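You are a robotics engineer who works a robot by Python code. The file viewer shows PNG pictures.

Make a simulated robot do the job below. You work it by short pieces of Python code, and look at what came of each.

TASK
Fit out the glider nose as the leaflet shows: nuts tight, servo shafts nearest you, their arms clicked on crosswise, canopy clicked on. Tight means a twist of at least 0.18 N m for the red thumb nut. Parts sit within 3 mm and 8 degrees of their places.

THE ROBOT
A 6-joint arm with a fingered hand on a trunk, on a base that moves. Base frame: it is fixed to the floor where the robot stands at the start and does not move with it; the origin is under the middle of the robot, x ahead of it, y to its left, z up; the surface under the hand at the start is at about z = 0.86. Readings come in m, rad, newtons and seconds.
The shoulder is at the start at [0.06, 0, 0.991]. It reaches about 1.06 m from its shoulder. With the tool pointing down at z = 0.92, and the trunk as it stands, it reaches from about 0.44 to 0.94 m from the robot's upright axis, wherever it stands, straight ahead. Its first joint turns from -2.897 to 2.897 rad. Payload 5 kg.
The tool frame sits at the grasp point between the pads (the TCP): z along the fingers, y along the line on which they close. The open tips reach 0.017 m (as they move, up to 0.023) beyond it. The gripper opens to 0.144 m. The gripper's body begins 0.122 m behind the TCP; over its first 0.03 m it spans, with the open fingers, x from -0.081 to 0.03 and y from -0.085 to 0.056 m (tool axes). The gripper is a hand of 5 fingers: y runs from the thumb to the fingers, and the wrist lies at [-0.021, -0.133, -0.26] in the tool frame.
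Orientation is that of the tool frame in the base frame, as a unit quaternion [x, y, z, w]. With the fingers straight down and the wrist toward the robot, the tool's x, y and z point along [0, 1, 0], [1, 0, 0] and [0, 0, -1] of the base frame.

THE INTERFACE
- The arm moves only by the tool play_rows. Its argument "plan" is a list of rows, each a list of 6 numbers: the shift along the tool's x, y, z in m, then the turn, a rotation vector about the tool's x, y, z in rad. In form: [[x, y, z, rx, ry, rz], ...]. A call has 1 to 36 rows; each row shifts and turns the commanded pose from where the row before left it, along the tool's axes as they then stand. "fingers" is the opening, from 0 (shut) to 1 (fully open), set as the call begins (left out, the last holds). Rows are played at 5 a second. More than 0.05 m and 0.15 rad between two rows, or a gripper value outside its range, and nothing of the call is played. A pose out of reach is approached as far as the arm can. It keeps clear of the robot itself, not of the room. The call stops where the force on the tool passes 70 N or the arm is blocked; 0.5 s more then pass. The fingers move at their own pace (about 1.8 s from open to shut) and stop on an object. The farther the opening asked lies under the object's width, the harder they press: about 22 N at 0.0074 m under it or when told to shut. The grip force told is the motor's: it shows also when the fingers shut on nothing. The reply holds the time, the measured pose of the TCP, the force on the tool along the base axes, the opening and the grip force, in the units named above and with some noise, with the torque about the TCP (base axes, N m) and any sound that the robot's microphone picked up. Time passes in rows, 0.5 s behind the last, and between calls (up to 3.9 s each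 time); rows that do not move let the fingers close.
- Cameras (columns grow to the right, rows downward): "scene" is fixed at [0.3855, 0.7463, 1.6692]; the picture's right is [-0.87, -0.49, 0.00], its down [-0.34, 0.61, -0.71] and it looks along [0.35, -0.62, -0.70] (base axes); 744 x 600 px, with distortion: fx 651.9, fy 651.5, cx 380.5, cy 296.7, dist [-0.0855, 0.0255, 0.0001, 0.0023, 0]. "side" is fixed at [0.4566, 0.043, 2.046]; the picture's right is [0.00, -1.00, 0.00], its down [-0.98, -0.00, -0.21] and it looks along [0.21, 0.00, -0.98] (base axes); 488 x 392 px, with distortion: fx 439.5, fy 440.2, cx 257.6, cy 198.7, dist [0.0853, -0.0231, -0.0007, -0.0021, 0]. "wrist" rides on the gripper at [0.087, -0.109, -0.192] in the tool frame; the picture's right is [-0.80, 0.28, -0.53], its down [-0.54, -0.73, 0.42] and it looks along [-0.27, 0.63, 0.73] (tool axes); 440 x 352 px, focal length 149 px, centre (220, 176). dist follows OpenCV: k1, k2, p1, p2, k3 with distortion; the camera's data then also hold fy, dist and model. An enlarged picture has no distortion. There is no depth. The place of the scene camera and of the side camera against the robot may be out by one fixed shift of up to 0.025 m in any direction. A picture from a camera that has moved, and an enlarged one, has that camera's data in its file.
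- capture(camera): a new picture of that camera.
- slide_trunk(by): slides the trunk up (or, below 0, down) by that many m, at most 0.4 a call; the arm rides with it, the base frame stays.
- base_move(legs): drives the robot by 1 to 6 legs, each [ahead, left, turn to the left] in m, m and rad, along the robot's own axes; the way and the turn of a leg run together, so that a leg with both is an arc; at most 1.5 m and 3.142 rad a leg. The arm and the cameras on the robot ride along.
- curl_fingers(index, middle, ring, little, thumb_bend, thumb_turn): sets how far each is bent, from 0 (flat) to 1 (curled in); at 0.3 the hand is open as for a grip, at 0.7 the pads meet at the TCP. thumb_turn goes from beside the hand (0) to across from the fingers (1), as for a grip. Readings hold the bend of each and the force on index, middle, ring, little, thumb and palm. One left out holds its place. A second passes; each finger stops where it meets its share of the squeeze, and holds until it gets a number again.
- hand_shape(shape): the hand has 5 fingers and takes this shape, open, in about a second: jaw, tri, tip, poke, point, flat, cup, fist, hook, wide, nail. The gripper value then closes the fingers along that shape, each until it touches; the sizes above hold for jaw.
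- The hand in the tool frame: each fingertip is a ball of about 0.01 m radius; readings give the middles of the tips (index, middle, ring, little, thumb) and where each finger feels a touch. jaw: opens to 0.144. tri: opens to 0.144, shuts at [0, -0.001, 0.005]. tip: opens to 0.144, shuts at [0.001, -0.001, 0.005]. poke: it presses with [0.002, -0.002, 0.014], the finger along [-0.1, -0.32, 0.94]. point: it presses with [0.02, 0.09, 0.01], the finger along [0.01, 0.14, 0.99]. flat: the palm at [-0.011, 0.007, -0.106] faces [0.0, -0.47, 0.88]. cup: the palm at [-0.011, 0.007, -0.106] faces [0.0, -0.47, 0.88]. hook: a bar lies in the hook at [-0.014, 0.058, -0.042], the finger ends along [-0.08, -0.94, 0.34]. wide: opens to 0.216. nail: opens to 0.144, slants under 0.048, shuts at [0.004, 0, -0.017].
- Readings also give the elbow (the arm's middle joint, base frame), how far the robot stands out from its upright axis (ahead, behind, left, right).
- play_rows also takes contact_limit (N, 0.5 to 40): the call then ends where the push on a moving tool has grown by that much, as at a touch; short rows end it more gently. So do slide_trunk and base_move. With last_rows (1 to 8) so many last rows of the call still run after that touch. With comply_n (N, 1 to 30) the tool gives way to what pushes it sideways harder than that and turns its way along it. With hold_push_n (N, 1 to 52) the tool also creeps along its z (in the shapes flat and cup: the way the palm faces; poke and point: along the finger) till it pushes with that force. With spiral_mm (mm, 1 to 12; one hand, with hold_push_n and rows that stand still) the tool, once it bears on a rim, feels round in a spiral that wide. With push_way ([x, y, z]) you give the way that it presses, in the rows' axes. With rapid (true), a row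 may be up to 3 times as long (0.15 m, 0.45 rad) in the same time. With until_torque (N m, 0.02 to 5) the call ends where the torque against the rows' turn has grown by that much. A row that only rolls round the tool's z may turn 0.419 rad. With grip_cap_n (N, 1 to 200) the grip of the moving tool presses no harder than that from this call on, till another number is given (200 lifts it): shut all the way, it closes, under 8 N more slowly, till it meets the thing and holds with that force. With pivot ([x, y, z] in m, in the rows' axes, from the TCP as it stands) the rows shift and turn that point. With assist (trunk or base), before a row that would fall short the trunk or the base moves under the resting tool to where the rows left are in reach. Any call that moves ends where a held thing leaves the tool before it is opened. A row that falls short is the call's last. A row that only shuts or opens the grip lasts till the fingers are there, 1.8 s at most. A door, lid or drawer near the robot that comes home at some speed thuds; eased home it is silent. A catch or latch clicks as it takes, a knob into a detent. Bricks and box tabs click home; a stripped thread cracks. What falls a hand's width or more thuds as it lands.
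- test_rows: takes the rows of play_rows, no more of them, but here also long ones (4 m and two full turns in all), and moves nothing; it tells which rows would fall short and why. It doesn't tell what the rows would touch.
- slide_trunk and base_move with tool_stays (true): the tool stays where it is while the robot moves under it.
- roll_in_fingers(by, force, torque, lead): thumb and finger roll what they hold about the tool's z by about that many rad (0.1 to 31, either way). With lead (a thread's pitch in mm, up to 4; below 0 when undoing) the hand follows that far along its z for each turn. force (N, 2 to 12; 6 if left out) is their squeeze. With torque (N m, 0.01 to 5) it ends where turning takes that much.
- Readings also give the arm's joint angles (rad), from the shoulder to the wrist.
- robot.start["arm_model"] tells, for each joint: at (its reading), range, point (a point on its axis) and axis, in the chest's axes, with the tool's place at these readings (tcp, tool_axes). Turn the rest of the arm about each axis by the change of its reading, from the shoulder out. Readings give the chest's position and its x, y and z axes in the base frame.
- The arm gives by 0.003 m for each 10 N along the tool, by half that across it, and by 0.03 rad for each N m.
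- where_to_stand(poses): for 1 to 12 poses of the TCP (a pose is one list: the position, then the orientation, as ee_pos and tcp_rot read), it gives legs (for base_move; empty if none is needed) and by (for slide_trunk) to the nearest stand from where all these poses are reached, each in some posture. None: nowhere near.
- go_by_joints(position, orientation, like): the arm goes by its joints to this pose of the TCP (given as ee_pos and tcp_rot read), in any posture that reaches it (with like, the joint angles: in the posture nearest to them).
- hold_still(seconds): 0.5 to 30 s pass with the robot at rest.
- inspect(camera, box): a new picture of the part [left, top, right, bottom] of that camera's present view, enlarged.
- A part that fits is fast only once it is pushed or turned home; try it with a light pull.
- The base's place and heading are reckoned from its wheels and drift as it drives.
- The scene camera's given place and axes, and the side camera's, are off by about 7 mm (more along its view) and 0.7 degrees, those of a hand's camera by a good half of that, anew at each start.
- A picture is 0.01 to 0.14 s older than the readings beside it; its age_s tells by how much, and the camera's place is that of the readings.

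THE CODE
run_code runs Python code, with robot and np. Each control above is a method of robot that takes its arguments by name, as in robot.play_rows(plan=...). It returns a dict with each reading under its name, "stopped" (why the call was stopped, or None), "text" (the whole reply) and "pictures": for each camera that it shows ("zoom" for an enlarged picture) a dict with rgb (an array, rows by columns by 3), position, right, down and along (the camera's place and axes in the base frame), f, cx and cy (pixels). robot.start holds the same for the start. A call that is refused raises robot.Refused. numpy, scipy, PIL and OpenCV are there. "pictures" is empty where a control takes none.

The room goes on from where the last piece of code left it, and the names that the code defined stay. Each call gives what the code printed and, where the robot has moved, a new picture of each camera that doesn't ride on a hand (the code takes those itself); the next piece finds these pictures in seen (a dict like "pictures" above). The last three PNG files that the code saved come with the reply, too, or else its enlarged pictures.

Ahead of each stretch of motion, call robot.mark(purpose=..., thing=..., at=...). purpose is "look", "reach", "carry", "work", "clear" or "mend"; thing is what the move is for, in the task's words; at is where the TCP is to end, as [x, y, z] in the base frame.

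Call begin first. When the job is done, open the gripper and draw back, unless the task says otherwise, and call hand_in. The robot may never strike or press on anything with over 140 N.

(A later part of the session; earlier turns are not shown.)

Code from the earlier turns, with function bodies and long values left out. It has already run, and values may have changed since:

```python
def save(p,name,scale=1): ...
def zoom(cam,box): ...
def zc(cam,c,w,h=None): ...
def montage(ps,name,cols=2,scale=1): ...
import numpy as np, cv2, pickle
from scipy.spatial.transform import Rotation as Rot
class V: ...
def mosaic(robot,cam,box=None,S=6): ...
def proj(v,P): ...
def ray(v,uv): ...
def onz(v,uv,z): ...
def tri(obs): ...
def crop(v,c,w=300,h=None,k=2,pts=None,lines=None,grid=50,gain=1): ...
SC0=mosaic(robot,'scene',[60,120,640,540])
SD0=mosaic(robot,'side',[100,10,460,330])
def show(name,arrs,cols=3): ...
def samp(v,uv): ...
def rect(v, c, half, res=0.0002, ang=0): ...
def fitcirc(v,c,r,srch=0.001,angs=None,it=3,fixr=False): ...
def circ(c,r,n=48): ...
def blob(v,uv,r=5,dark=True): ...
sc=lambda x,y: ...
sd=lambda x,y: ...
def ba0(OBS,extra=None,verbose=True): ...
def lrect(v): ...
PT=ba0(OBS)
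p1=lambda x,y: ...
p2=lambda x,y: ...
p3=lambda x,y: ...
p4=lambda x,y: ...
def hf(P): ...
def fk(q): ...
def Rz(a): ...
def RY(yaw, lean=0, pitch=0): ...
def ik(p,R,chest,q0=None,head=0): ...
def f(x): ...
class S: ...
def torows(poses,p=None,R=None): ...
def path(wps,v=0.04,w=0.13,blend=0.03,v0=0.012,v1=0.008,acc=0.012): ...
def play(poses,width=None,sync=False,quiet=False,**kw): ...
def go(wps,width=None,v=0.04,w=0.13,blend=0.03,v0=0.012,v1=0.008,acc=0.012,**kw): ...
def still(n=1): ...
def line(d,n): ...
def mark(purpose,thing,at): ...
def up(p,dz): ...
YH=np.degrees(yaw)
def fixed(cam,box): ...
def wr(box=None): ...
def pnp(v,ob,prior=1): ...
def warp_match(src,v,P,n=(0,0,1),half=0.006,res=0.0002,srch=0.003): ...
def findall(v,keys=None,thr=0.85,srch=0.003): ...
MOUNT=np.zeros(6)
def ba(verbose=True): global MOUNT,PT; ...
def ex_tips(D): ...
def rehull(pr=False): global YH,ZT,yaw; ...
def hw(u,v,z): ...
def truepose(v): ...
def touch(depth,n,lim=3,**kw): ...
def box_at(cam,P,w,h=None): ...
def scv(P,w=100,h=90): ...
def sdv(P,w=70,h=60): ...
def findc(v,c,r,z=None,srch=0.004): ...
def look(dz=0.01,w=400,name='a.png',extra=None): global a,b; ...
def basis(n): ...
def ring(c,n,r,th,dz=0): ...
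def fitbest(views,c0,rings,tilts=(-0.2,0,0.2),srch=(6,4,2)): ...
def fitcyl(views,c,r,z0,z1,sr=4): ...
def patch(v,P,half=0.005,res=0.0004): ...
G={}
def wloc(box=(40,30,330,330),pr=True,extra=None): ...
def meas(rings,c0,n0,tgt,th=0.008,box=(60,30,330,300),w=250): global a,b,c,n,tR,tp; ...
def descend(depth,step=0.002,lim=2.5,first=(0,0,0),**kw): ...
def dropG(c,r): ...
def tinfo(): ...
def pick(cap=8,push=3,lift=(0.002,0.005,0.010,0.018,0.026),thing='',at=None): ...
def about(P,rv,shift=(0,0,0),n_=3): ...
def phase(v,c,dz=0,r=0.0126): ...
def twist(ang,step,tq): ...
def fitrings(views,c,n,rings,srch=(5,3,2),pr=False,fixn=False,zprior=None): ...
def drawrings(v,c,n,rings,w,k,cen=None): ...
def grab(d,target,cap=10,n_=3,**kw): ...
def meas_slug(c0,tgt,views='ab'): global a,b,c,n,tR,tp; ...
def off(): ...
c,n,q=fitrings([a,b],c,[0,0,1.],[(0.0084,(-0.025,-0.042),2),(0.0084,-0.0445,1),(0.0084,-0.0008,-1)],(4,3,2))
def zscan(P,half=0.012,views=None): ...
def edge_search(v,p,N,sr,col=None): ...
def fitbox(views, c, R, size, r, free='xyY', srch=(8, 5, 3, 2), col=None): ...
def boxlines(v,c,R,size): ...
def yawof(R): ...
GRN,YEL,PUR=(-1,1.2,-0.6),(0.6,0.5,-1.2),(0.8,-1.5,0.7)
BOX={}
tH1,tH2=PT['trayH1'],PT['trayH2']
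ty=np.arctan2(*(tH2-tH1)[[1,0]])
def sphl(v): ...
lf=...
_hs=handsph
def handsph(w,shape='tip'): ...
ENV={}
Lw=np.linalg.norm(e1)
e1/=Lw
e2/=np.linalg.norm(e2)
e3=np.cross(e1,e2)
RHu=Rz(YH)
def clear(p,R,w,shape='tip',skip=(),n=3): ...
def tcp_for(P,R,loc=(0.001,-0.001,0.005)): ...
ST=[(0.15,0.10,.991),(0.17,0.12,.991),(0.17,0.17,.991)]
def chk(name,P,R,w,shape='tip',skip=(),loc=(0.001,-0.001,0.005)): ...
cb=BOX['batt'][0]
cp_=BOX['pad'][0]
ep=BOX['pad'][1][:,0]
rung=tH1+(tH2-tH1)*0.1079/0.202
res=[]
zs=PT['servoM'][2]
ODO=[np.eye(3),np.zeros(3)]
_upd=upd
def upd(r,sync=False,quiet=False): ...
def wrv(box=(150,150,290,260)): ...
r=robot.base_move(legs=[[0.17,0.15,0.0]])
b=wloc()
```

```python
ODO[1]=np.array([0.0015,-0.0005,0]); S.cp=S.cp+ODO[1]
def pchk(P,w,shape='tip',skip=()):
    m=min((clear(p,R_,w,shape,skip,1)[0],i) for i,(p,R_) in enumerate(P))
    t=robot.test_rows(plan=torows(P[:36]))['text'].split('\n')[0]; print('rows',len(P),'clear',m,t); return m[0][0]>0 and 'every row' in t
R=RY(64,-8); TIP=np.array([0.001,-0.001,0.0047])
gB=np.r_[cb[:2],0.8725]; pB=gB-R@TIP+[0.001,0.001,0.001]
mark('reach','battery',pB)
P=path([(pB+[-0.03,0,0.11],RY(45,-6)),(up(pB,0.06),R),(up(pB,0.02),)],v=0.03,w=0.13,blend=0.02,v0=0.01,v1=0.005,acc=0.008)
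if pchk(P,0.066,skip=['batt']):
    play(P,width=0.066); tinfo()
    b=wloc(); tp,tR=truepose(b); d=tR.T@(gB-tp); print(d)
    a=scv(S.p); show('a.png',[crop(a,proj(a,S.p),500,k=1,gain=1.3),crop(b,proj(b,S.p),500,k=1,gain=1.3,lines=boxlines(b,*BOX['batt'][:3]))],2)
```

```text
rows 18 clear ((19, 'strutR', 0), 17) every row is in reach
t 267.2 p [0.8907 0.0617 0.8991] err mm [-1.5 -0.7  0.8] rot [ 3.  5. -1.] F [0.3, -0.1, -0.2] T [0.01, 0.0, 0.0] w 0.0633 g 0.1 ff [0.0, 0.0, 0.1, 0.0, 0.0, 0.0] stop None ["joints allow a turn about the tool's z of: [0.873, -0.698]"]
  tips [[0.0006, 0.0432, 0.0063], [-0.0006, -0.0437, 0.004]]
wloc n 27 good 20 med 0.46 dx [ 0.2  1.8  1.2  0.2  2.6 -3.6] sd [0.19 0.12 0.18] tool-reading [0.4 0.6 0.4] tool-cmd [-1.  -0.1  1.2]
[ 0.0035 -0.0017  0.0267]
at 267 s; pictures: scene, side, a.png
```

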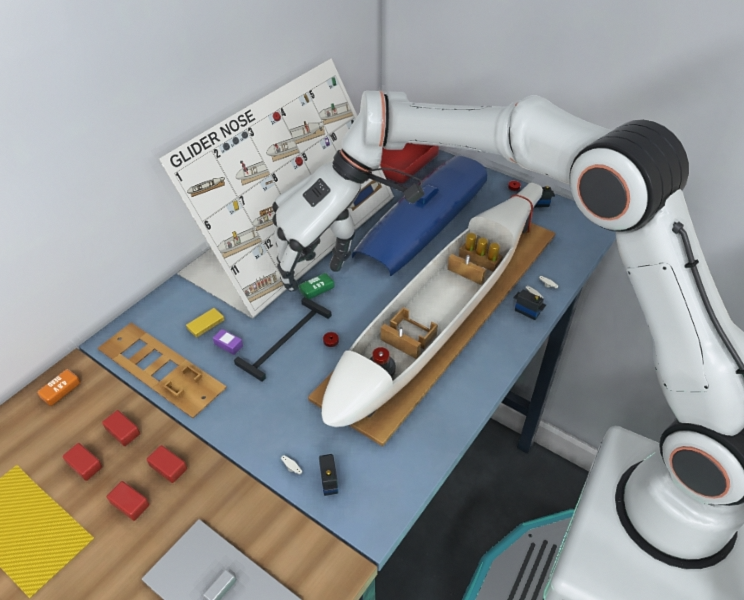

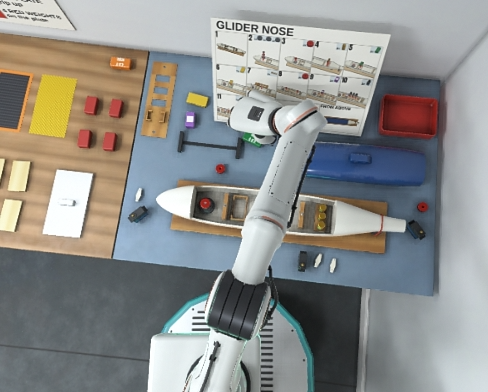

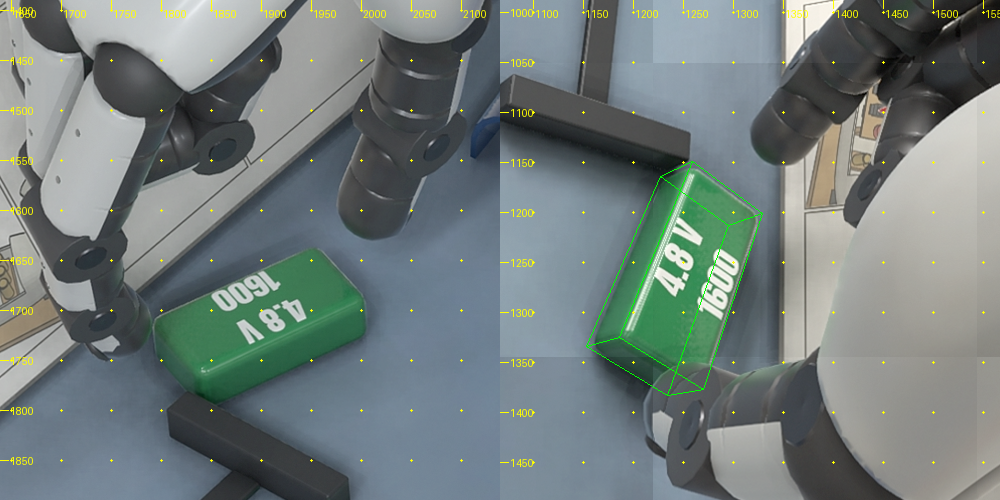

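```python
TIP=np.array([0.0004,-0.001,0.0047]); dv=tR@(d-TIP)
descend(-dv[2],step=0.004,first=(dv[0],dv[1],0),lim=3.5)
play(still(2),width=0,grip_cap_n=12); tinfo()
dropG(cb,0.04); ENV.pop('batt')
Rrel=tR.T@BOX['batt'][1]; crel=tR.T@(cb-(tp+dv)); print(crel)
BOXC=hw(-0.0001,-0.0369,0.9172); RB=Rz(YH)
R=RB@Rrel.T; hov=up(BOXC,0.005+0.0085)-R@crel+[0.001,0.0,0.0]
mark('carry','battery',up(hov,-0.01))
P=path([(S.cp+[-0.01,0,0.09],),(up(hov,0.06),R),(hov,)],v=0.03,w=0.12,blend=0.03,v0=0.006,v1=0.005,acc=0.007)
def meas_box(key,crel,Rrel,tgt,Rt,r_,col,views='ab',size=None,free='xyzRPY',w=330):
    global a,b,c,Rb,tp,tR
    sz=BOX[key][2] if size is None else size
    b=wloc((40,30,330,320)); tp,tR=truepose(b); c0=tp+tR@crel; a=scv(c0,80,70)
    c,Rb,_,q=fitbox([{'a':a,'b':b}[k] for k in views],c0,tR@Rrel,sz,r_,free,col=col)
    rv=Rot.from_matrix(Rb@Rt.T).as_rotvec(); err=c-Rb[:,2]*sz[2]/2-tgt
    print('c',c,'q',round(q,2),'tool',tR.T@(c-tp),'rot deg',np.degrees(rv).round(2),'bottom err mm',(err*1000).round(2))
    show('a.png',[crop(v,proj(v,c),w,k=480/w,gain=1.3,lines=boxlines(v,c,Rb,sz)) for v in (a,b)],2)
    return err,rv
if pchk(P,0.056):
    play(P); err,rv=meas_box('batt',crel,Rrel,BOXC,RB,0.003,GRN)
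```

```text
t 269.2 p [0.8907 0.0603 0.878 ] err mm [0. 0. 0.] rot [0. 0. 0.] F [-0.1, -0.4, 0.1] T [0.06, 0.0, 0.05] w 0.0649 g 0.1 ff [0.6, 0.0, 0.0, 0.0, 0.0, 0.1] stop stopped in row 6: the force on the tool changed by as much as was asked; the commanded pose now lies on the row's line, as far along as the tool got ['touch: [[0.0044, 0.0464, 0.0178], -, -, -, -]', "joints allow a turn about the tool's z of: [0.873, -0.873]", "stopped in row 6: the force on the tool changed by as much as was asked; the commanded pose now lies on the row's line, as far along as the tool got"]
t 270.7 p [0.8909 0.0603 0.878 ] err mm [-0.8 -1.5  0. ] rot [ 2.  3. -3.] F [-0.8, 0.0, -0.3] T [0.05, -0.04, -0.04] w 0.0532 g 11.5 ff [12.6, 0.1, 0.0, 0.0, 11.1, 0.0] stop None ['mean force: [0.13, 0.24, 0.59]', 'touch: [[0.0018, 0.0295, 0.0067], -, -, -, [-0.0001, -0.029, 0.0043]]', "joints allow a turn about the tool's z of: [0.873, -0.873]"]
  tips [[0.0001, 0.0371, 0.006], [-0.0003, -0.0376, 0.0031]]
[ 0.0011 -0.001   0.0097]
rows 20 clear ((3, 'hull', 0), 19) every row is in reach
t 275.8 p [0.6839 0.0946 0.9397] err mm [ 0.  -1.  -0.7] rot [2. 5. 5.] F [0.1, -0.6, -0.9] T [0.0, 0.03, -0.01] w 0.0529 g 12.5 ff [11.7, 0.1, 0.1, 0.0, 11.6, 0.0] stop None ['touch: [[-0.0003, 0.0294, 0.0052], -, -, -, [-0.0001, -0.029, 0.0035]]', "joints allow a turn about the tool's z of: [0.0, 0.0]"]
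wloc n 32 good 31 med 0.23 dx [-0.3  0.8  0.8 -0.3 -0.2 -2.5] sd [0.1  0.14 0.1 ] tool-reading [-0.4  1.4 -0.4] tool-cmd [-0.4  0.3 -1.1]
c [0.6837 0.0965 0.9298] q 0.94 tool [0.0018 0.0002 0.0094] rot deg [-0.99  0.89 -1.05] bottom err mm [1.71 0.84 4.23]
at 276 s; pictures: scene, side, a.png
```

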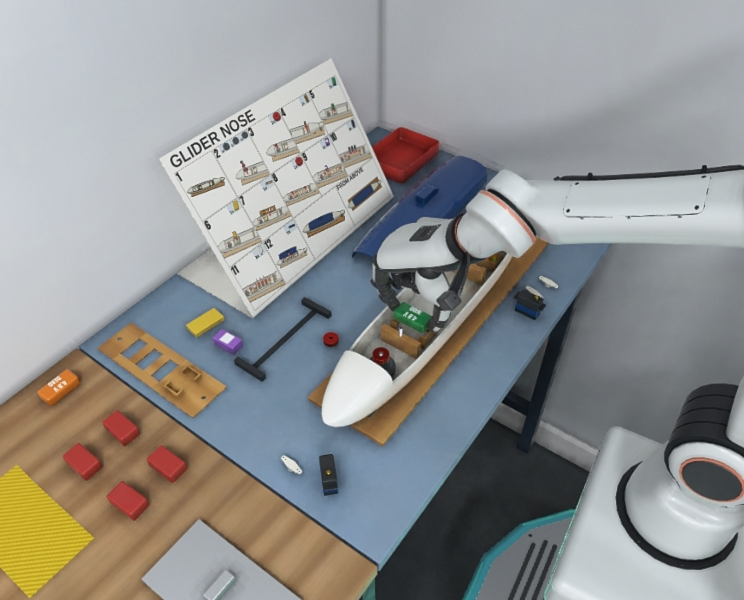

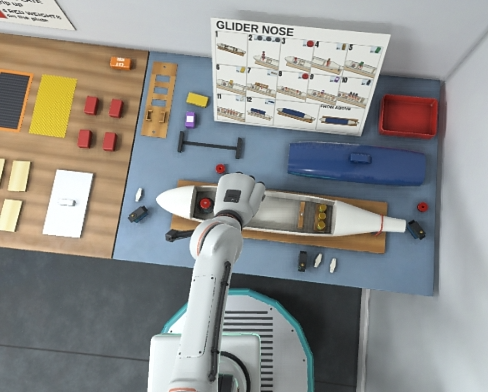

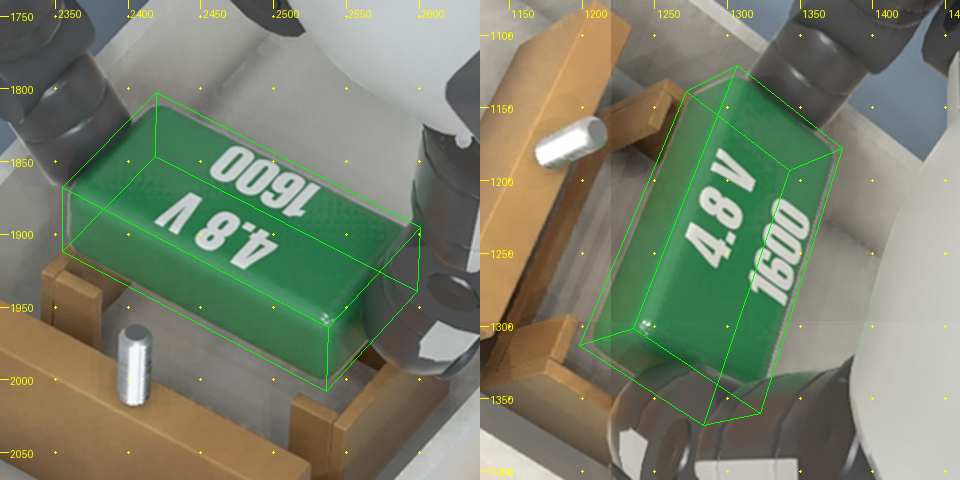

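```python
print(S.q)
crel=tR.T@(c-tp); Rrel=tR.T@Rb
P=about(c-Rb[:,2]*0.0083,-rv,[-err[0],-err[1],-0.002],2); print(robot.test_rows(plan=torows(P))['text'].split('\n')[0]); play(P); print(S.q)
err,rv=meas_box('batt',crel,Rrel,BOXC,RB,0.003,GRN)
```

```text
[ 0.08  -0.284  2.297 -0.408  0.583  0.028]
every row is in reach
t 276.5 p [0.6828 0.0928 0.9395] err mm [ 0.9 -1.7  1.1] rot [-5. -2.  1.] F [0.4, -0.2, -0.6] T [-0.04, 0.02, 0.01] w 0.0529 g 12.2 ff [11.6, 0.0, 0.1, 0.0, 11.5, 0.0] stop None ['touch: [[-0.0002, 0.0285, 0.0055], -, -, -, [0.0004, -0.0287, 0.0042]]', "joints allow a turn about the tool's z of: [0.0, 0.0]"]
[ 0.103 -0.3    2.318 -0.342  0.545 -0.031]
wloc n 32 good 32 med 0.26 dx [ 0.7  1.4  1.8 -2.1  2.9 -2.5] sd [0.1  0.16 0.1 ] tool-reading [-0.3  1.5 -1.4] tool-cmd [ 0.6 -0.2 -0.3]
c [0.683  0.0948 0.9283] q 0.95 tool [0.0017 0.0004 0.0097] rot deg [-0.6  -0.26 -0.43] bottom err mm [ 1.16 -0.82  2.76]
at 277 s; pictures: scene, side, a.png
```

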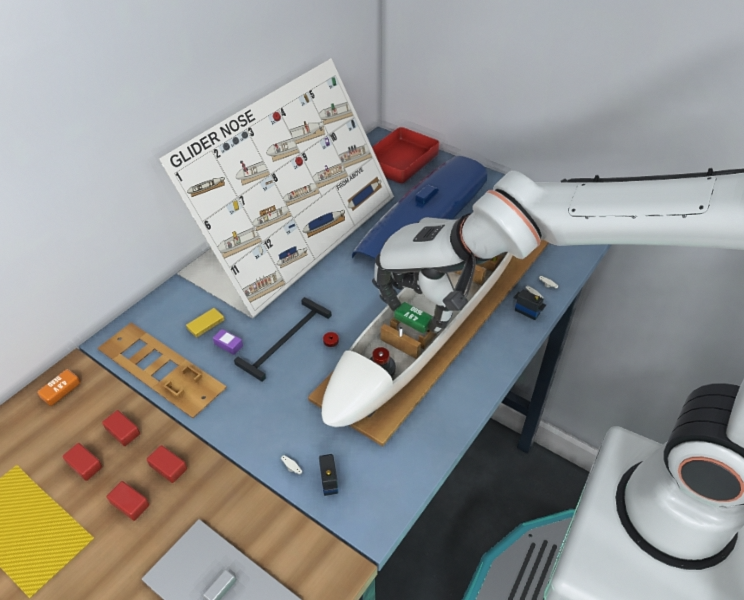

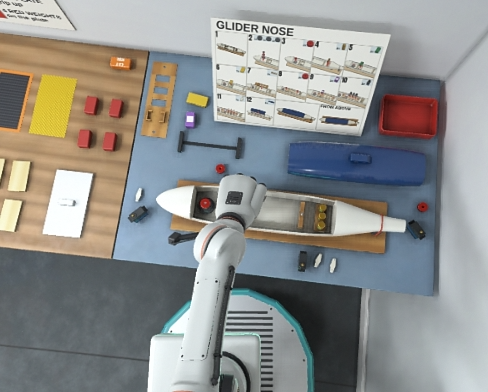

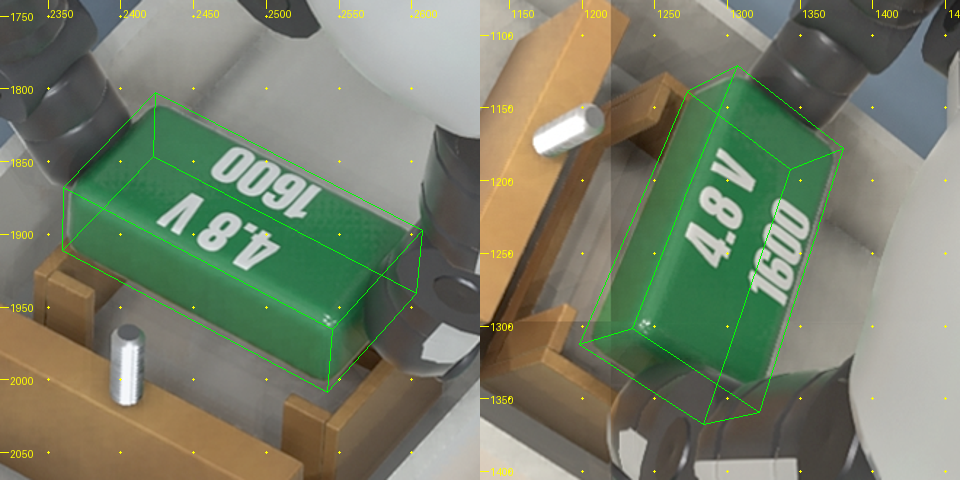

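```python
descend(0.012,step=0.0015,first=(-0.0011,0.0006,0),lim=3.5); tinfo()
err,rv=meas_box('batt',crel,Rrel,BOXC,RB,0.003,GRN)
```

```text
t 278.6 p [0.6809 0.0937 0.9314] err mm [0. 0. 0.] rot [0. 0. 0.] F [1.2, 0.0, -0.4] T [0.01, -0.02, -0.04] w 0.0524 g 11.7 ff [12.7, 0.0, 0.0, 0.1, 18.3, 0.0] stop stopped in row 8: the force on the tool changed by as much as was asked; the commanded pose now lies on the row's line, as far along as the tool got ['touch: [[0.0002, 0.0298, 0.0064], -, -, -, [0.0014, -0.0321, 0.0041]]', "joints allow a turn about the tool's z of: [0.0, 0.0]", "stopped in row 8: the force on the tool changed by as much as was asked; the commanded pose now lies on the row's line, as far along as the tool got"]
  tips [[-0.0003, 0.0367, 0.0053], [-0.0006, -0.0368, 0.0032]]
wloc n 33 good 30 med 0.25 dx [ 0.   1.3  1.  -0.   0.4 -2. ] sd [0.08 0.15 0.12] tool-reading [ 0.8  1.5 -0.7] tool-cmd [ 0.9  0.1 -0.7]
c [0.6826 0.0952 0.9208] q 0.92 tool [0.0012 0.0007 0.0099] rot deg [-0.39  0.26 -0.05] bottom err mm [ 0.67 -0.44 -4.77]
at 279 s; pictures: scene, side, a.png
```

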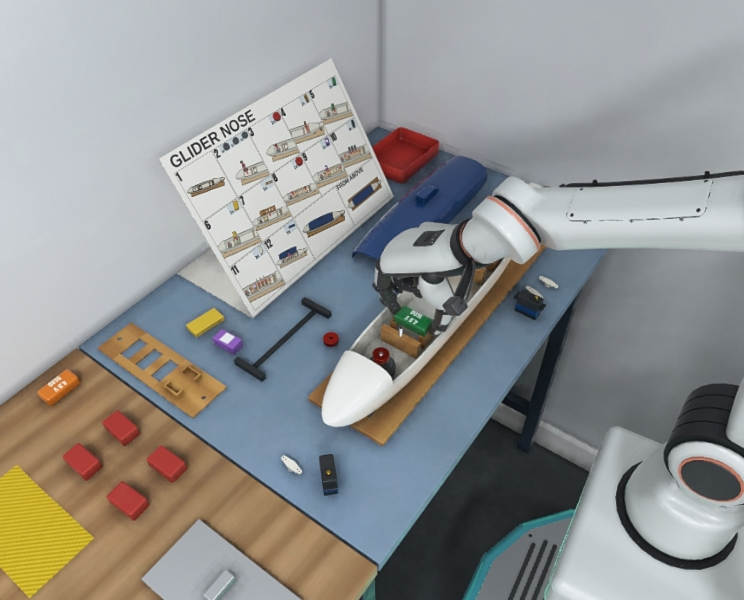

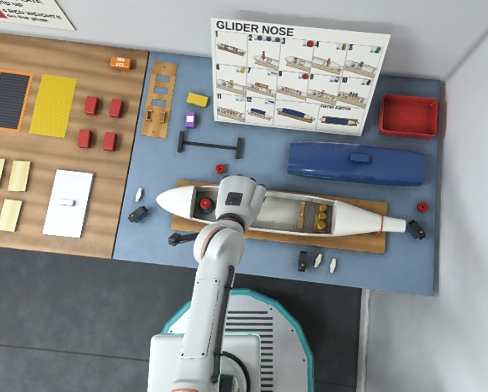

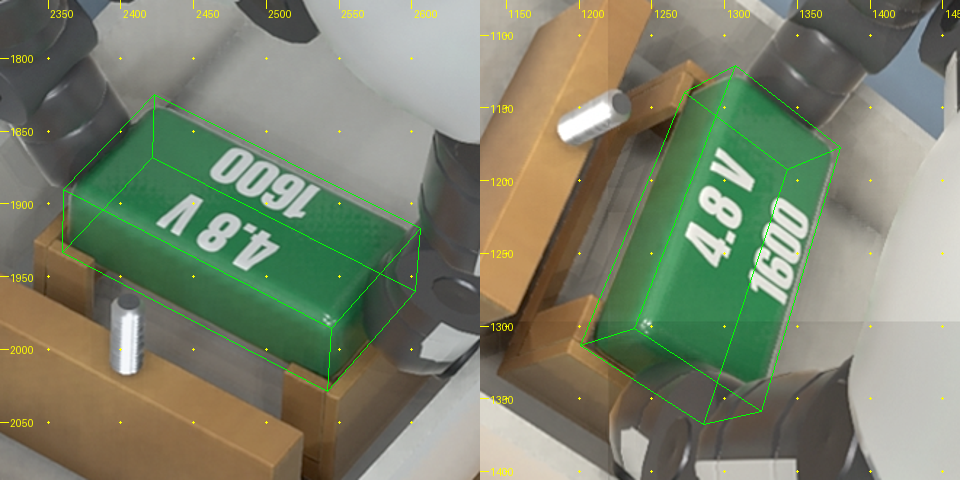

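```python
OFF=off()
mark('clear','battery',up(S.cp,0.05))
play([(up(S.cp,0.0),S.cR),(up(S.cp,0.002),S.cR),(up(S.cp,0.005),S.cR)],width=0.061,grip_cap_n=200)
R=RY(yawof(BOX['pad'][1])-90,-14,-1.5); SP=0.011
gP=np.r_[(cp_+SP*ep)[:2],0.872]; TIP=np.array([0.0004,-0.0005,0.0047]); pP=gP-R@TIP+R[:,1]*0.001+OFF
mark('reach','foam pad',pP)
go([(up(S.cp,0.04),)],v=0.02,v0=0.01,v1=0.02,quiet=True)
P=path([(S.cp+[0.03,0.02,0.03],),(pP+[-0.04,0.015,0.07],R),(up(pP,0.05),),(up(pP,0.016),)],v=0.035,blend=0.025,v0=0.015,v1=0.005,acc=0.008)
if pchk(P,0.036,skip=['pad']):
    play(P,width=0.036); tinfo()
    b=wloc((0,0,330,350)); tp,tR=truepose(b); d=tR.T@(gP-tp); print(d)
    a=scv(S.p); a2=scv(BOXC)
    o=fitbox([a2],up(BOXC,-0.016),RB,BOX['batt'][2],0.003,'xyz',col=GRN); print(hf(o[0]),o[3])
    show('a.png',[crop(a,proj(a,S.p),500,k=1,gain=1.3),crop(b,proj(b,S.p),500,k=1,gain=1.3,lines=boxlines(b,*BOX['pad'][:3])),crop(a2,proj(a2,BOXC),400,k=1.25,gain=1.3,lines=boxlines(a2,hw(0,-0.0369,0.9008),RB,BOX['batt'][2]))],3)
```

```text
t 280.9 p [0.6823 0.0933 0.9382] err mm [ 1.5 -1.8  1.8] rot [ 1. -5. -2.] F [1.8, 0.0, 4.1] T [0.04, 0.03, 0.02] w 0.0619 g 0.0 ff [4.9, 0.1, 0.0, 0.0, 6.7, 0.0] stop None ['touch: [[0.0043, 0.0481, 0.0151], -, -, -, [0.005, -0.0493, 0.013]]', "joints allow a turn about the tool's z of: [0.0, 0.0]"]
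rows 16 clear ((10, 'leaflet', 45), 13) every row is in reach
t 286.1 p [1.0123 0.2342 0.8927] err mm [-0.3 -0.3 -0.7] rot [ 2. -2.  5.] F [-0.1, 0.6, 0.9] T [-0.01, -0.01, 0.02] w 0.0361 g 0.0 ff [0.0, 0.1, 0.0, 0.0, 0.0, 0.1] stop None ["joints allow a turn about the tool's z of: [0.698, -1.222]"]
  tips [[0.0001, 0.0278, 0.006], [0.0001, -0.0291, 0.0039]]
wloc n 21 good 19 med 0.32 dx [ 1.9  1.6 -0.3  1.1  1.  -3.1] sd [0.22 0.07 0.16] tool-reading [ 1.6  0.5 -0.9] tool-cmd [ 1.3  0.1 -1.6]
[ 0.0038 -0.0022  0.0194]
[-0.0007 -0.0359  0.902 ] 0.9838709677419355
at 286 s; pictures: scene, side, a.png
```

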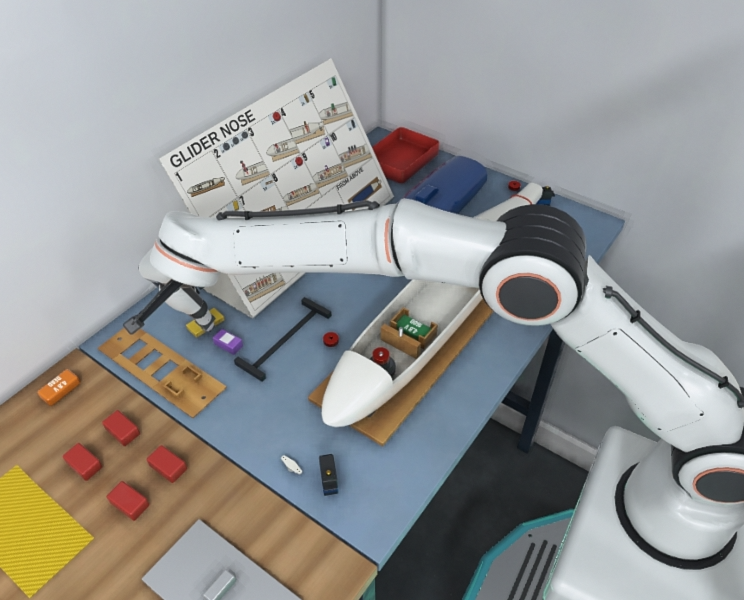

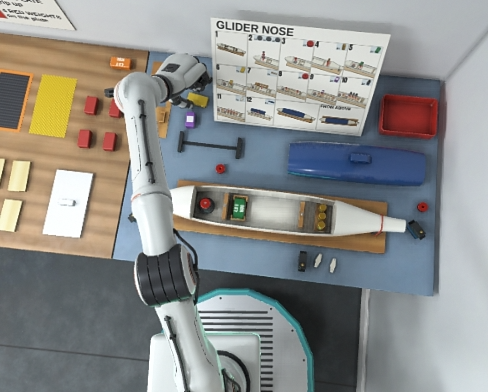

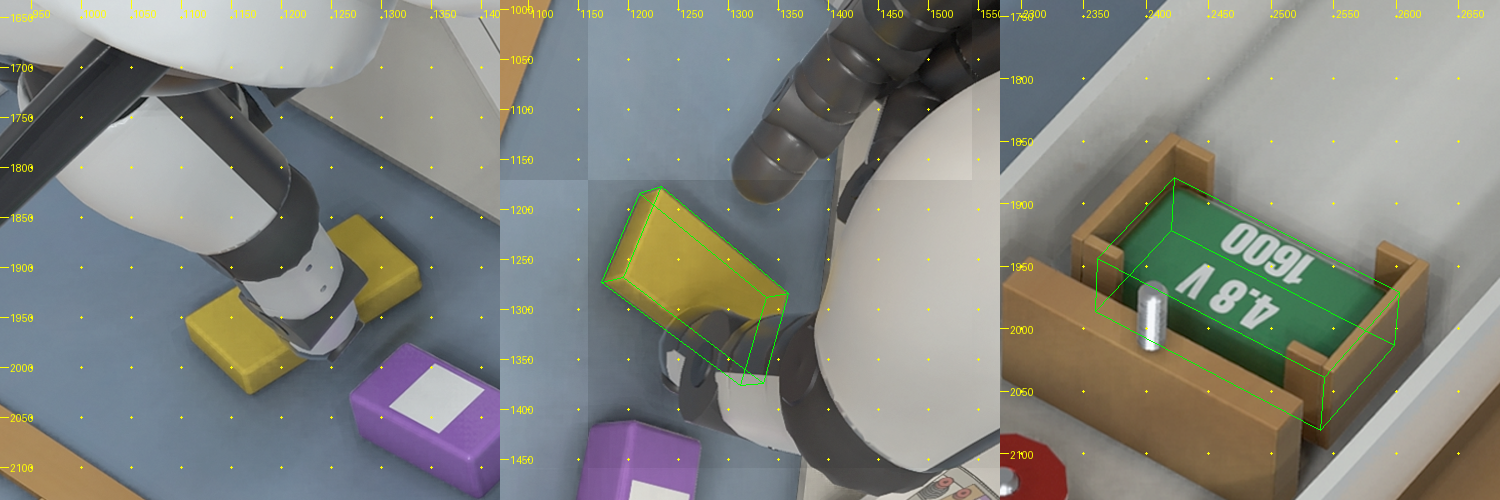

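```python
dv=tR@(d-TIP-np.array([0,-0.0005,0]))
descend(0.018,step=0.003,first=(dv[0],dv[1],0),lim=3); tinfo()
dropG(cp_,0.04); ENV.pop('pad')
pick(cap=4,push=2,thing='foam pad',at=up(BOXC,0.012))
b=wrv(); tp,tR=truepose(b); Rrel=tR.T@BOX['pad'][1]; c0=tp+(np.r_[cp_[:2],0.8635]-gP)+tR@TIP
c,Rb,_,q=fitbox([b],c0,BOX['pad'][1],BOX['pad'][2],0.001,'xyzRPY',col=YEL); print(tR.T@(c-tp),np.degrees(Rot.from_matrix(Rb@BOX['pad'][1].T).as_rotvec()),q)
show('a.png',[crop(b,proj(b,c),330,k=1.5,gain=1.3,lines=boxlines(b,c,Rb,BOX['pad'][2]))],1)
```

```text
t 287.9 p [1.0122 0.2341 0.8783] err mm [0. 0. 0.] rot [0. 0. 0.] F [-0.4, -0.4, 0.3] T [-0.01, 0.05, -0.01] w 0.0362 g 0.1 ff [0.0, 0.1, 0.0, 0.0, 0.7, 0.0] stop stopped in row 6: the force on the tool changed by as much as was asked; the commanded pose now lies on the row's line, as far along as the tool got ['touch: [-, -, -, -, [0.0052, -0.0326, 0.0172]]', "joints allow a turn about the tool's z of: [0.698, -1.222]", "stopped in row 6: the force on the tool changed by as much as was asked; the commanded pose now lies on the row's line, as far along as the tool got"]
  tips [[0.0001, 0.0278, 0.006], [0.0001, -0.0291, 0.0039]]
t 289.6 p [1.0125 0.2335 0.8788] err mm [ 0.7 -1.1  0.5] rot [ 3. -1.  2.] F [-0.9, 0.2, 3.1] T [0.03, 0.03, -0.03] w 0.0258 g 4.0 ff [2.8, 0.0, 0.1, 0.0, 4.7, 0.0] stop None ['mean force: [-0.24, 0.61, 1.65]', 'touch: [[0.0032, 0.0137, 0.0097], -, -, -, [0.0018, -0.0188, 0.0105]]', "joints allow a turn about the tool's z of: [0.698, -1.222]"]
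  tips [[0.0014, 0.0214, 0.0051], [-0.0002, -0.0251, 0.0038]]
t 291.0 p [1.0129 0.2347 0.8905] err mm [0. 0. 0.] rot [0. 0. 0.] F [0.5, -0.7, 0.4] T [0.03, 0.05, 0.01] w 0.0103 g 0.0 ff [0.0, 0.0, 0.0, 0.1, 0.1, 0.0] stop stopped in row 5: the held thing left the tool; the commanded pose is now the measured one ["joints allow a turn about the tool's z of: [0.698, -1.222]", 'stopped in row 5: the held thing left the tool; the commanded pose is now the measured one']
  tips [[0.0006, 0.0142, 0.0066], [-0.0001, -0.0184, 0.0033]]
[-0.0019 -0.0074  0.0029] [ 1.5225  2.6798 -0.6974] 0.8837209302325582
at 291 s; pictures: scene, side, a.png
```

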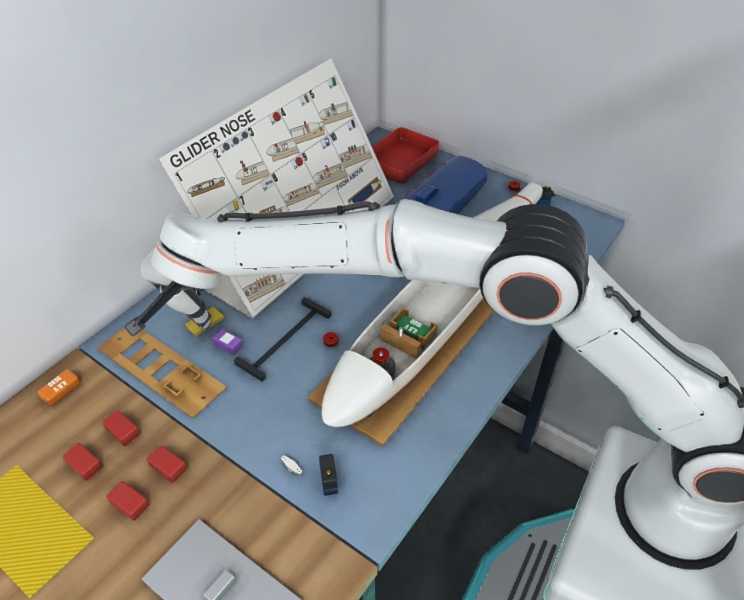

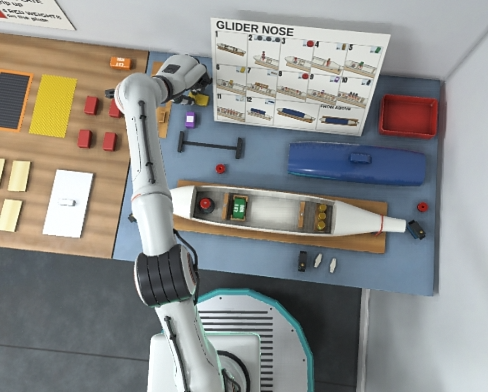

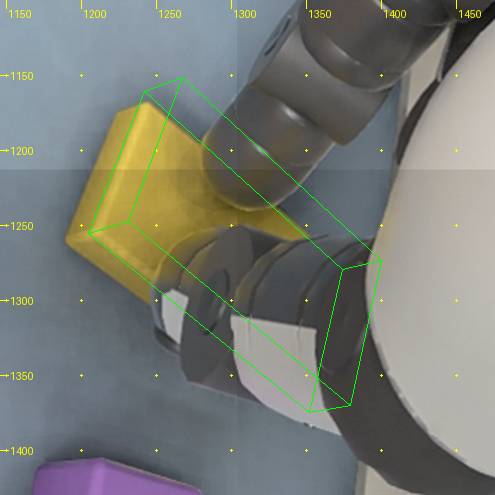

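```python
b=wloc((0,0,330,350)); tp,tR=truepose(b); a=scv(cp_)
c,Rb,_,q=fitbox([a,b],BOX['pad'][0],BOX['pad'][1],BOX['pad'][2],0.001,'xyY',col=YEL); print(c,yawof(Rb),q)
cp_=c.copy(); ep=Rb[:,0]; py=yawof(Rb)
ENV['tray']=((tH1+tH2)/2-[0,0,0.0015],Rz(np.degrees(ty)),np.array([0.23,0.071,0.003]))
ST=[(0.169,0.147,0.991)]
for cen,ya in [((1.05,0.255),30),((1.045,0.25),25),((1.055,0.25),35),((1.05,0.25),15)]:
    e=Rz(ya)[:,0]
    chk('drag %s %d'%(cen,ya),np.r_[np.array(cen)+SP*e[:2],0.8725],RY(ya-90,-14),0.036,skip=['tray'])
    chk('  pick',np.r_[cen,0.872],RY(ya),0.054,'nail',loc=(0,0,-0.013),skip=['tray'])
    chk('  open',np.r_[cen,0.90],RY(ya),0.144,'tip',skip=['tray'])
    print('   corner to tray',min(((np.r_[cen,0]+Rz(ya)@[sx*.029,sy*.015,0]-ENV['tray'][0])@ENV['tray'][1][:,1]*-1-0.0355) for sx in(-1,1) for sy in (-1,1)))
show('a.png',[crop(v,proj(v,c),330,k=1.3,gain=1.3,lines=boxlines(v,c,Rb,BOX['pad'][2])) for v in (a,b)],2)
```

```text
wloc n 21 good 17 med 0.3 dx [ 1.2  0.4  0.2  1.3  1.2 -2.6] sd [0.21 0.06 0.15] tool-reading [-0.1 -0.3 -1.7] tool-cmd [-0.1 -0.3 -1.7]
[1.0117 0.2221 0.8635] 74.95259148269957 0.9782608695652174
drag (1.05, 0.255) 30 [(24, 'backwall', 68), (37, 'leaflet', 47), (50, 'table', 0)] ['0.047 e0.21 w1.81 r0.7']
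  pick [(2, 'leaflet', 53), (15, 'rec', 15), (25, 'backwall', 47)] ['0.000 e0.85 w0.94 r-0.9']
  open [(2, 'leaflet', 51), (18, 'backwall', 3), (21, 'rec', 12)] ['0.000 e0.76 w1.06 r-0.9']
   corner to tray 0.009493165737636498
drag (1.045, 0.25) 25 [(20, 'backwall', 64), (31, 'leaflet', 47), (50, 'table', 0)] ['0.051 e0.21 w1.86 r0.7']
  pick [(-2, 'leaflet', 51), (9, 'rec', 15), (30, 'table', 0)] ['0.000 e0.94 w0.86 r-0.8']
  open [(-2, 'leaflet', 51), (18, 'backwall', 3), (18, 'rec', 12)] ['0.000 e0.86 w0.97 r-0.8']
   corner to tray 0.016385010264359783
drag (1.055, 0.25) 35 [(19, 'backwall', 68), (35, 'leaflet', 47), (50, 'table', 0)] ['0.042 e0.21 w1.76 r0.6']
  pick [(-4, 'leaflet', 54), (17, 'backwall', 47), (25, 'rec', 15)] ['0.000 e0.74 w1.05 r-1.1']
  open [(-2, 'leaflet', 53), (15, 'backwall', 47), (32, 'rec', 12)] ['0.000 e0.63 w1.17 r-1.1']
   corner to tray 0.012764107867878509
drag (1.05, 0.25) 15 [(-13, 'backwall', 64), (33, 'leaflet', 47), (50, 'table', 0)] ['0.067 e0.21 w1.92 r0.8']
  pick [(-2, 'leaflet', 51), (10, 'rec', 15), (26, 'backwall', 7)] ['0.000 e0.98 w0.78 r-0.5']
  open [(3, 'leaflet', 51), (5, 'backwall', 3), (15, 'rec', 12)] ['0.000 e0.90 w0.89 r-0.5']
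   corner to tray 0.019214583342073238
at 291 s; pictures: a.png
```

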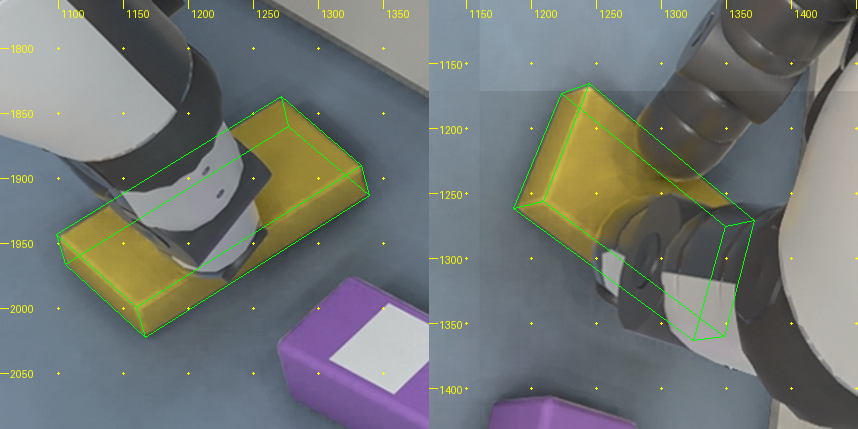

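```python
print(S.p,S.cp,S.r['grip_width'],S.r['shape'])
cen=np.array([1.037,0.254,0.8635])
chk('drag end',np.r_[(cen+SP*ep)[:2],0.8725],RY(py-90,-14,-1.5),0.036,skip=['tray'])
chk('drag end l-6',np.r_[(cen+SP*ep)[:2],0.8725],RY(py-90,-6,-1.5),0.036,skip=['tray'])
chk('pick',np.r_[(cen+0.009*ep)[:2],0.8665],RY(py-90),0.032,'nail',loc=(-0.002,0,-0.008),skip=['tray'])
chk('open',np.r_[(cen+0.009*ep)[:2]-[0.01,0],0.905],RY(py-90),0.144,'tip',skip=['tray'])
chk('place',hw(-0.009,-0.037,0.921),RY(YH+90),0.022,'nail',loc=(-0.002,0,-0.008),skip=['hull'])
print('corner to tray',min(((cen+Rz(py)@[sx*.029,sy*.015,0]-ENV['tray'][0])@ENV['tray'][1][:,1]*-1-0.0355) for sx in(-1,1) for sy in (-1,1)))
show('a.png',[crop(b,proj(b,cen),700,k=0.6,gain=1.3,lines=boxlines(b,cen,Rb,BOX['pad'][2]))],1)
```

```text
[1.0129 0.2347 0.8905] [1.0129 0.2347 0.8905] 0.0103 tip
drag end [(36, 'rec', 14), (47, 'leaflet', 71), (50, 'backwall', 7)] ['0.000 e0.85 w1.12 r0.4']
drag end l-6 [(30, 'leaflet', 71), (34, 'rec', 14), (50, 'table', 0)] ['0.000 e0.98 w0.95 r0.5']
pick [(21, 'leaflet', 49), (25, 'rec', 15), (29, 'table', 0)] ['0.000 e1.05 w0.84 r0.5']
open [(12, 'leaflet', 47), (21, 'backwall', 3), (32, 'rec', 12)] ['0.000 e1.04 w0.92 r0.4']
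place [(48, 'nose', 7), (84, 'table', 0), (136, 'strutR', 43)] ['0.000 e1.87 w1.60 r-2.6']
corner to tray 0.010207523239918838
at 291 s; pictures: a.png
```

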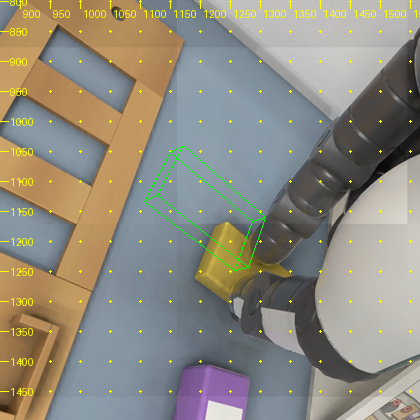

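```python
R=RY(py-90,-14,-1.5); gP=np.r_[(cp_+SP*ep)[:2],0.8728]; pP=gP-R@TIP+off()*[1,1,0]; pP[2]=0.8790
mark('mend','foam pad',pP+(cen-cp_))
q=np.r_[pP[:2],S.cp[2]]
play([(q,R),(q,R),(q,R),(up(pP,0.007),R),(up(pP,0.003),R),(pP,R)],width=0.037,grip_cap_n=200,quiet=True)
play(still(1),width=0,grip_cap_n=3); tinfo()
go([(pP+(cen-cp_),)],v=0.008,v0=0.003,v1=0.003,acc=0.003); tinfo()
R=RY(py-90); hv=np.r_[(cen+0.011*ep)[:2]-[0.008,0],0.915]
play([(S.cp.copy(),S.cR)]+path([(up(S.cp,0.015),),(hv,R)],v=0.012,w=0.08,blend=0.01,v0=0.005,v1=0.006),width=0.036,grip_cap_n=200)
b=wloc((0,0,330,350)); tp,tR=truepose(b); a=scv(cen)
c,Rb,_,q=fitbox([a,b],cen,Rz(py),BOX['pad'][2],0.001,'xyY',srch=(14,8,5,3,2),col=YEL); print(c,yawof(Rb),q)
show('a.png',[crop(v,proj(v,c),400,k=1.1,gain=1.3,lines=boxlines(v,c,Rb,BOX['pad'][2])) for v in (a,b)],2)
```

```text
t 293.9 p [1.014  0.2325 0.8794] err mm [-1.2 -1.2  0.4] rot [ 2.  2. -1.] F [0.4, 0.5, 3.6] T [-0.01, 0.08, -0.04] w 0.0232 g 2.2 ff [3.0, 0.1, 0.0, 0.0, 4.5, 0.1] stop None ['mean force: [-0.61, 0.61, 2.63]', 'touch: [[0.0011, 0.0138, 0.0091], -, -, -, [0.0019, -0.0223, 0.0129]]', "joints allow a turn about the tool's z of: [0.698, -1.222]"]
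  tips [[0.0001, 0.0213, 0.0063], [-0.001, -0.0253, 0.0041]]
t 295.6 p [1.0393 0.2616 0.8789] err mm [-1.2 -3.9 -0.1] rot [ 0.  1. -2.] F [-1.1, -1.3, 3.0] T [-0.02, 0.05, 0.04] w 0.0219 g 3.4 ff [3.3, 0.1, 0.0, 0.1, 4.6, 0.0] stop None ['touch: [[0.0006, 0.013, 0.0084], -, -, -, [0.001, -0.0197, 0.0109]]', "joints allow a turn about the tool's z of: [0.524, -1.047]"]
  tips [[0.0001, 0.0213, 0.0063], [-0.001, -0.0253, 0.0041]]
t 298.4 p [1.0308 0.263  0.9138] err mm [-1.1 -1.6 -1.2] rot [ 0. -7.  4.] F [-0.1, -0.1, -0.8] T [-0.03, 0.02, 0.02] w 0.036 g 0.1 ff [0.2, 0.1, 0.1, 0.1, 0.0, 0.0] stop None ["joints allow a turn about the tool's z of: [0.698, -1.222]"]
wloc n 19 good 18 med 0.29 dx [ 1.1  1.5  0.5  0.   1.1 -2. ] sd [0.36 0.13 0.18] tool-reading [ 0.7  0.5 -0.7] tool-cmd [-0.4 -1.1 -1.9]
[1.0357 0.2526 0.8635] 76.2122179833124 0.9904306220095693
at 298 s; pictures: scene, side, a.png
```

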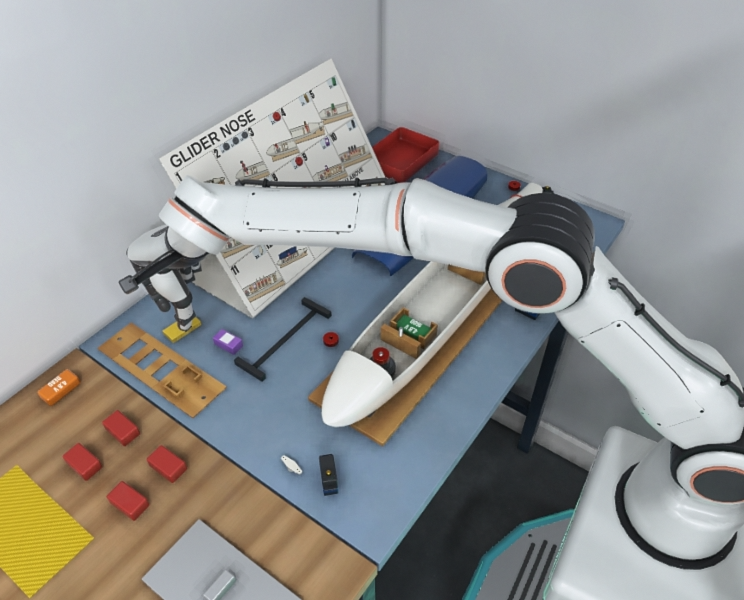

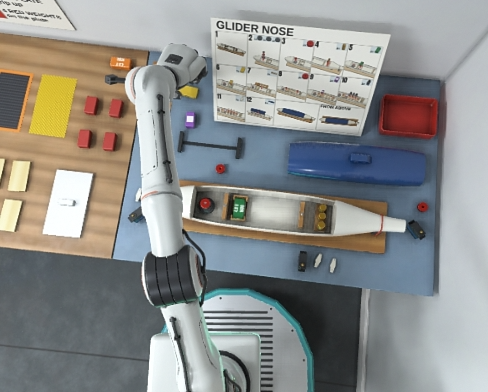

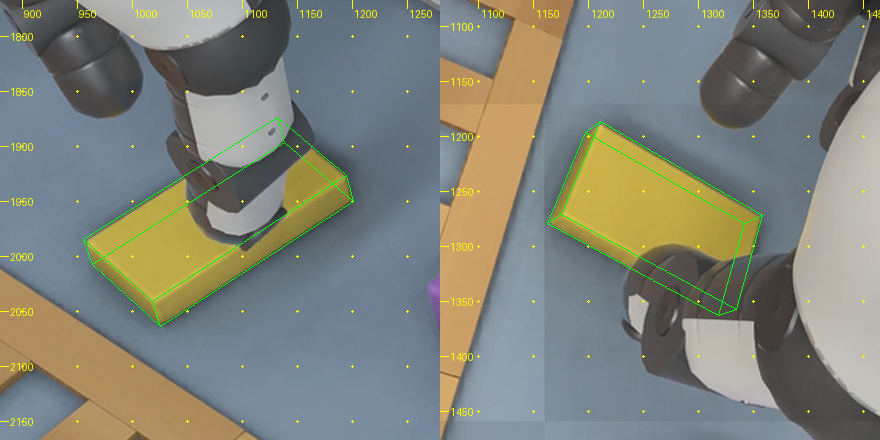

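```python
cp_=c.copy(); ep=Rb[:,0].copy(); py=yawof(Rb); BOX['pad']=(cp_,Rb.copy(),BOX['pad'][2],1)
OFF=off(); R=RY(py-90); PADT=np.array([-0.0125,-0.0015,-0.0100])
top=up(cp_,0.0048); pP=top-R@PADT+OFF
mark('reach','foam pad',pP)
upd(robot.hand_shape(shape='nail'),quiet=True)
play(still(3)+path([(up(pP,0.04),R),(up(pP,0.010),)],v=0.009,v0=0.003,v1=0.004,blend=0.008),width=0.032); tinfo()
b=wloc((0,0,330,350)); tp,tR=truepose(b); d=tR.T@(top-tp); print(d)
a=scv(cp_); show('a.png',[crop(v,proj(v,cp_),400,k=1.1,gain=1.3,lines=boxlines(v,cp_,Rb,BOX['pad'][2])) for v in (a,b)],2)
```

```text
t 303.8 p [1.0402 0.2643 0.8689] err mm [-0.3 -1.2 -1.3] rot [-3.  0. -3.] F [-0.7, 0.4, 0.3] T [0.02, -0.01, 0.02] w 0.031 g 0.0 ff [0.1, 0.1, 0.0, 0.0, 0.0, 0.1] stop None ["joints allow a turn about the tool's z of: [0.698, -1.222]"]
  tips [[0.0029, 0.0249, -0.016], [0.0029, -0.0275, -0.0177]]
wloc n 13 good 12 med 0.37 dx [ 0.4  0.6  1.1 -1.8  0.8 -1.6] sd [0.33 0.17 0.17] tool-reading [-0.1  0.6 -0.6] tool-cmd [-0.4 -0.6 -1.9]
[-0.013  -0.0012  0.    ]
at 304 s; pictures: scene, side, a.png
```

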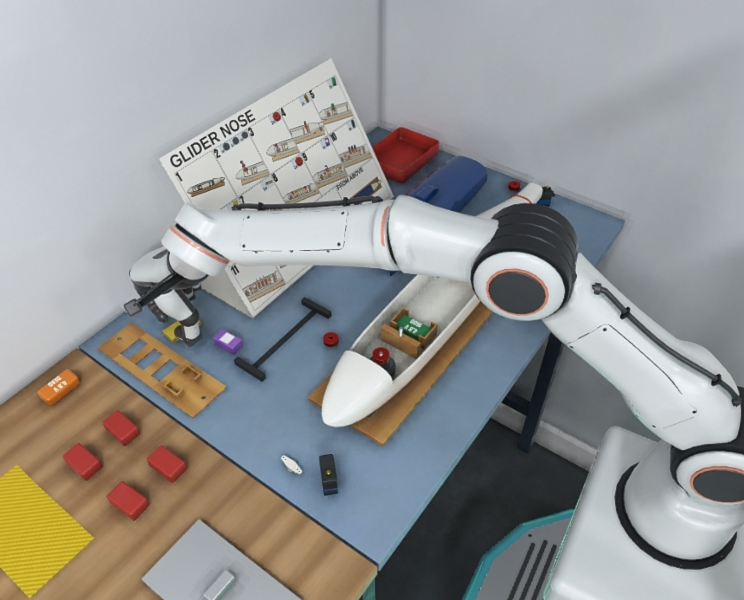

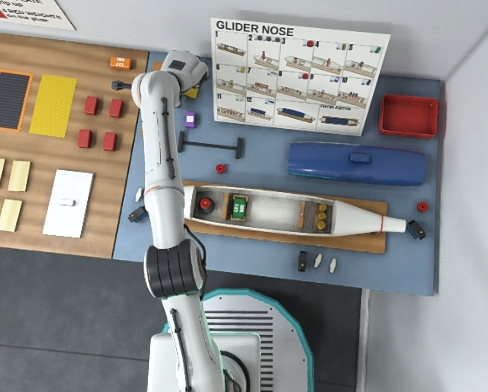

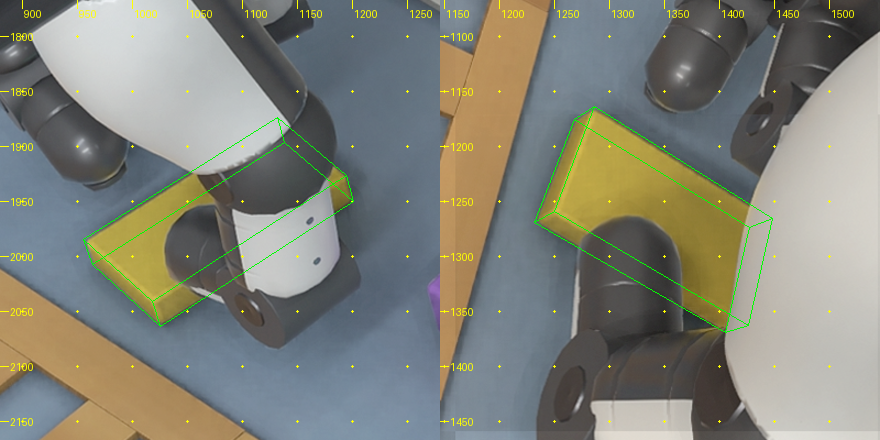

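```python
PADT=np.array([-0.0127,-0.0013,-0.0105])
grab(d,PADT,cap=6)
mark('carry','foam pad',up(BOXC,0.0))
play([(up(S.cp,z),S.cR) for z in (0.002,0.006,0.012,0.02,0.03)]); tinfo()
b=wrv((150,150,300,260)); tp,tR=truepose(b); c0=tp+tR@(PADT+[0,0,0.0048+0.001])
c,Rb,_,q=fitbox([b],c0,BOX['pad'][1],BOX['pad'][2],0.001,'xyzRPY',col=YEL); print(tR.T@(c-tp),np.degrees(Rot.from_matrix(Rb@BOX['pad'][1].T).as_rotvec()),q)
a=scv(c); show('a.png',[crop(v,proj(v,c),330,k=1.4,gain=1.3,lines=boxlines(v,c,Rb,BOX['pad'][2])) for v in (a,b)],2)
```

```text
t 306.0 p [1.0396 0.2631 0.8592] err mm [-0.9 -2.  -0.5] rot [-3.  0. -3.] F [1.0, 0.4, 2.1] T [0.04, 0.03, -0.03] w 0.0241 g 6.3 ff [3.6, 0.0, 0.0, 0.0, 3.8, 0.0] stop None ['mean force: [-0.09, 0.28, 0.29]', 'touch: [[0.0026, 0.0135, -0.012], -, -, -, [0.0015, -0.0164, -0.0088]]', "joints allow a turn about the tool's z of: [0.698, -1.222]"]
  tips [[0.0044, 0.0211, -0.0158], [0.0029, -0.0237, -0.0177]]
t 307.5 p [1.0413 0.2632 0.8872] err mm [ 0.8 -1.9 -2.5] rot [-3.  0. -3.] F [0.9, -1.1, -0.8] T [-0.02, -0.02, 0.01] w 0.0233 g 6.0 ff [4.4, 0.1, 0.1, 0.0, 4.8, 0.1] stop None ['touch: [[0.0023, 0.0138, -0.0111], -, -, -, [-0.0008, -0.0148, -0.0088]]', "joints allow a turn about the tool's z of: [0.698, -1.047]"]
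  tips [[0.003, 0.0223, -0.0157], [0.0029, -0.0237, -0.0177]]
[-0.0123 -0.0008 -0.0069] [-2.778   0.8404 -0.2526] 0.9523809523809523
at 308 s; pictures: scene, side, a.png
```

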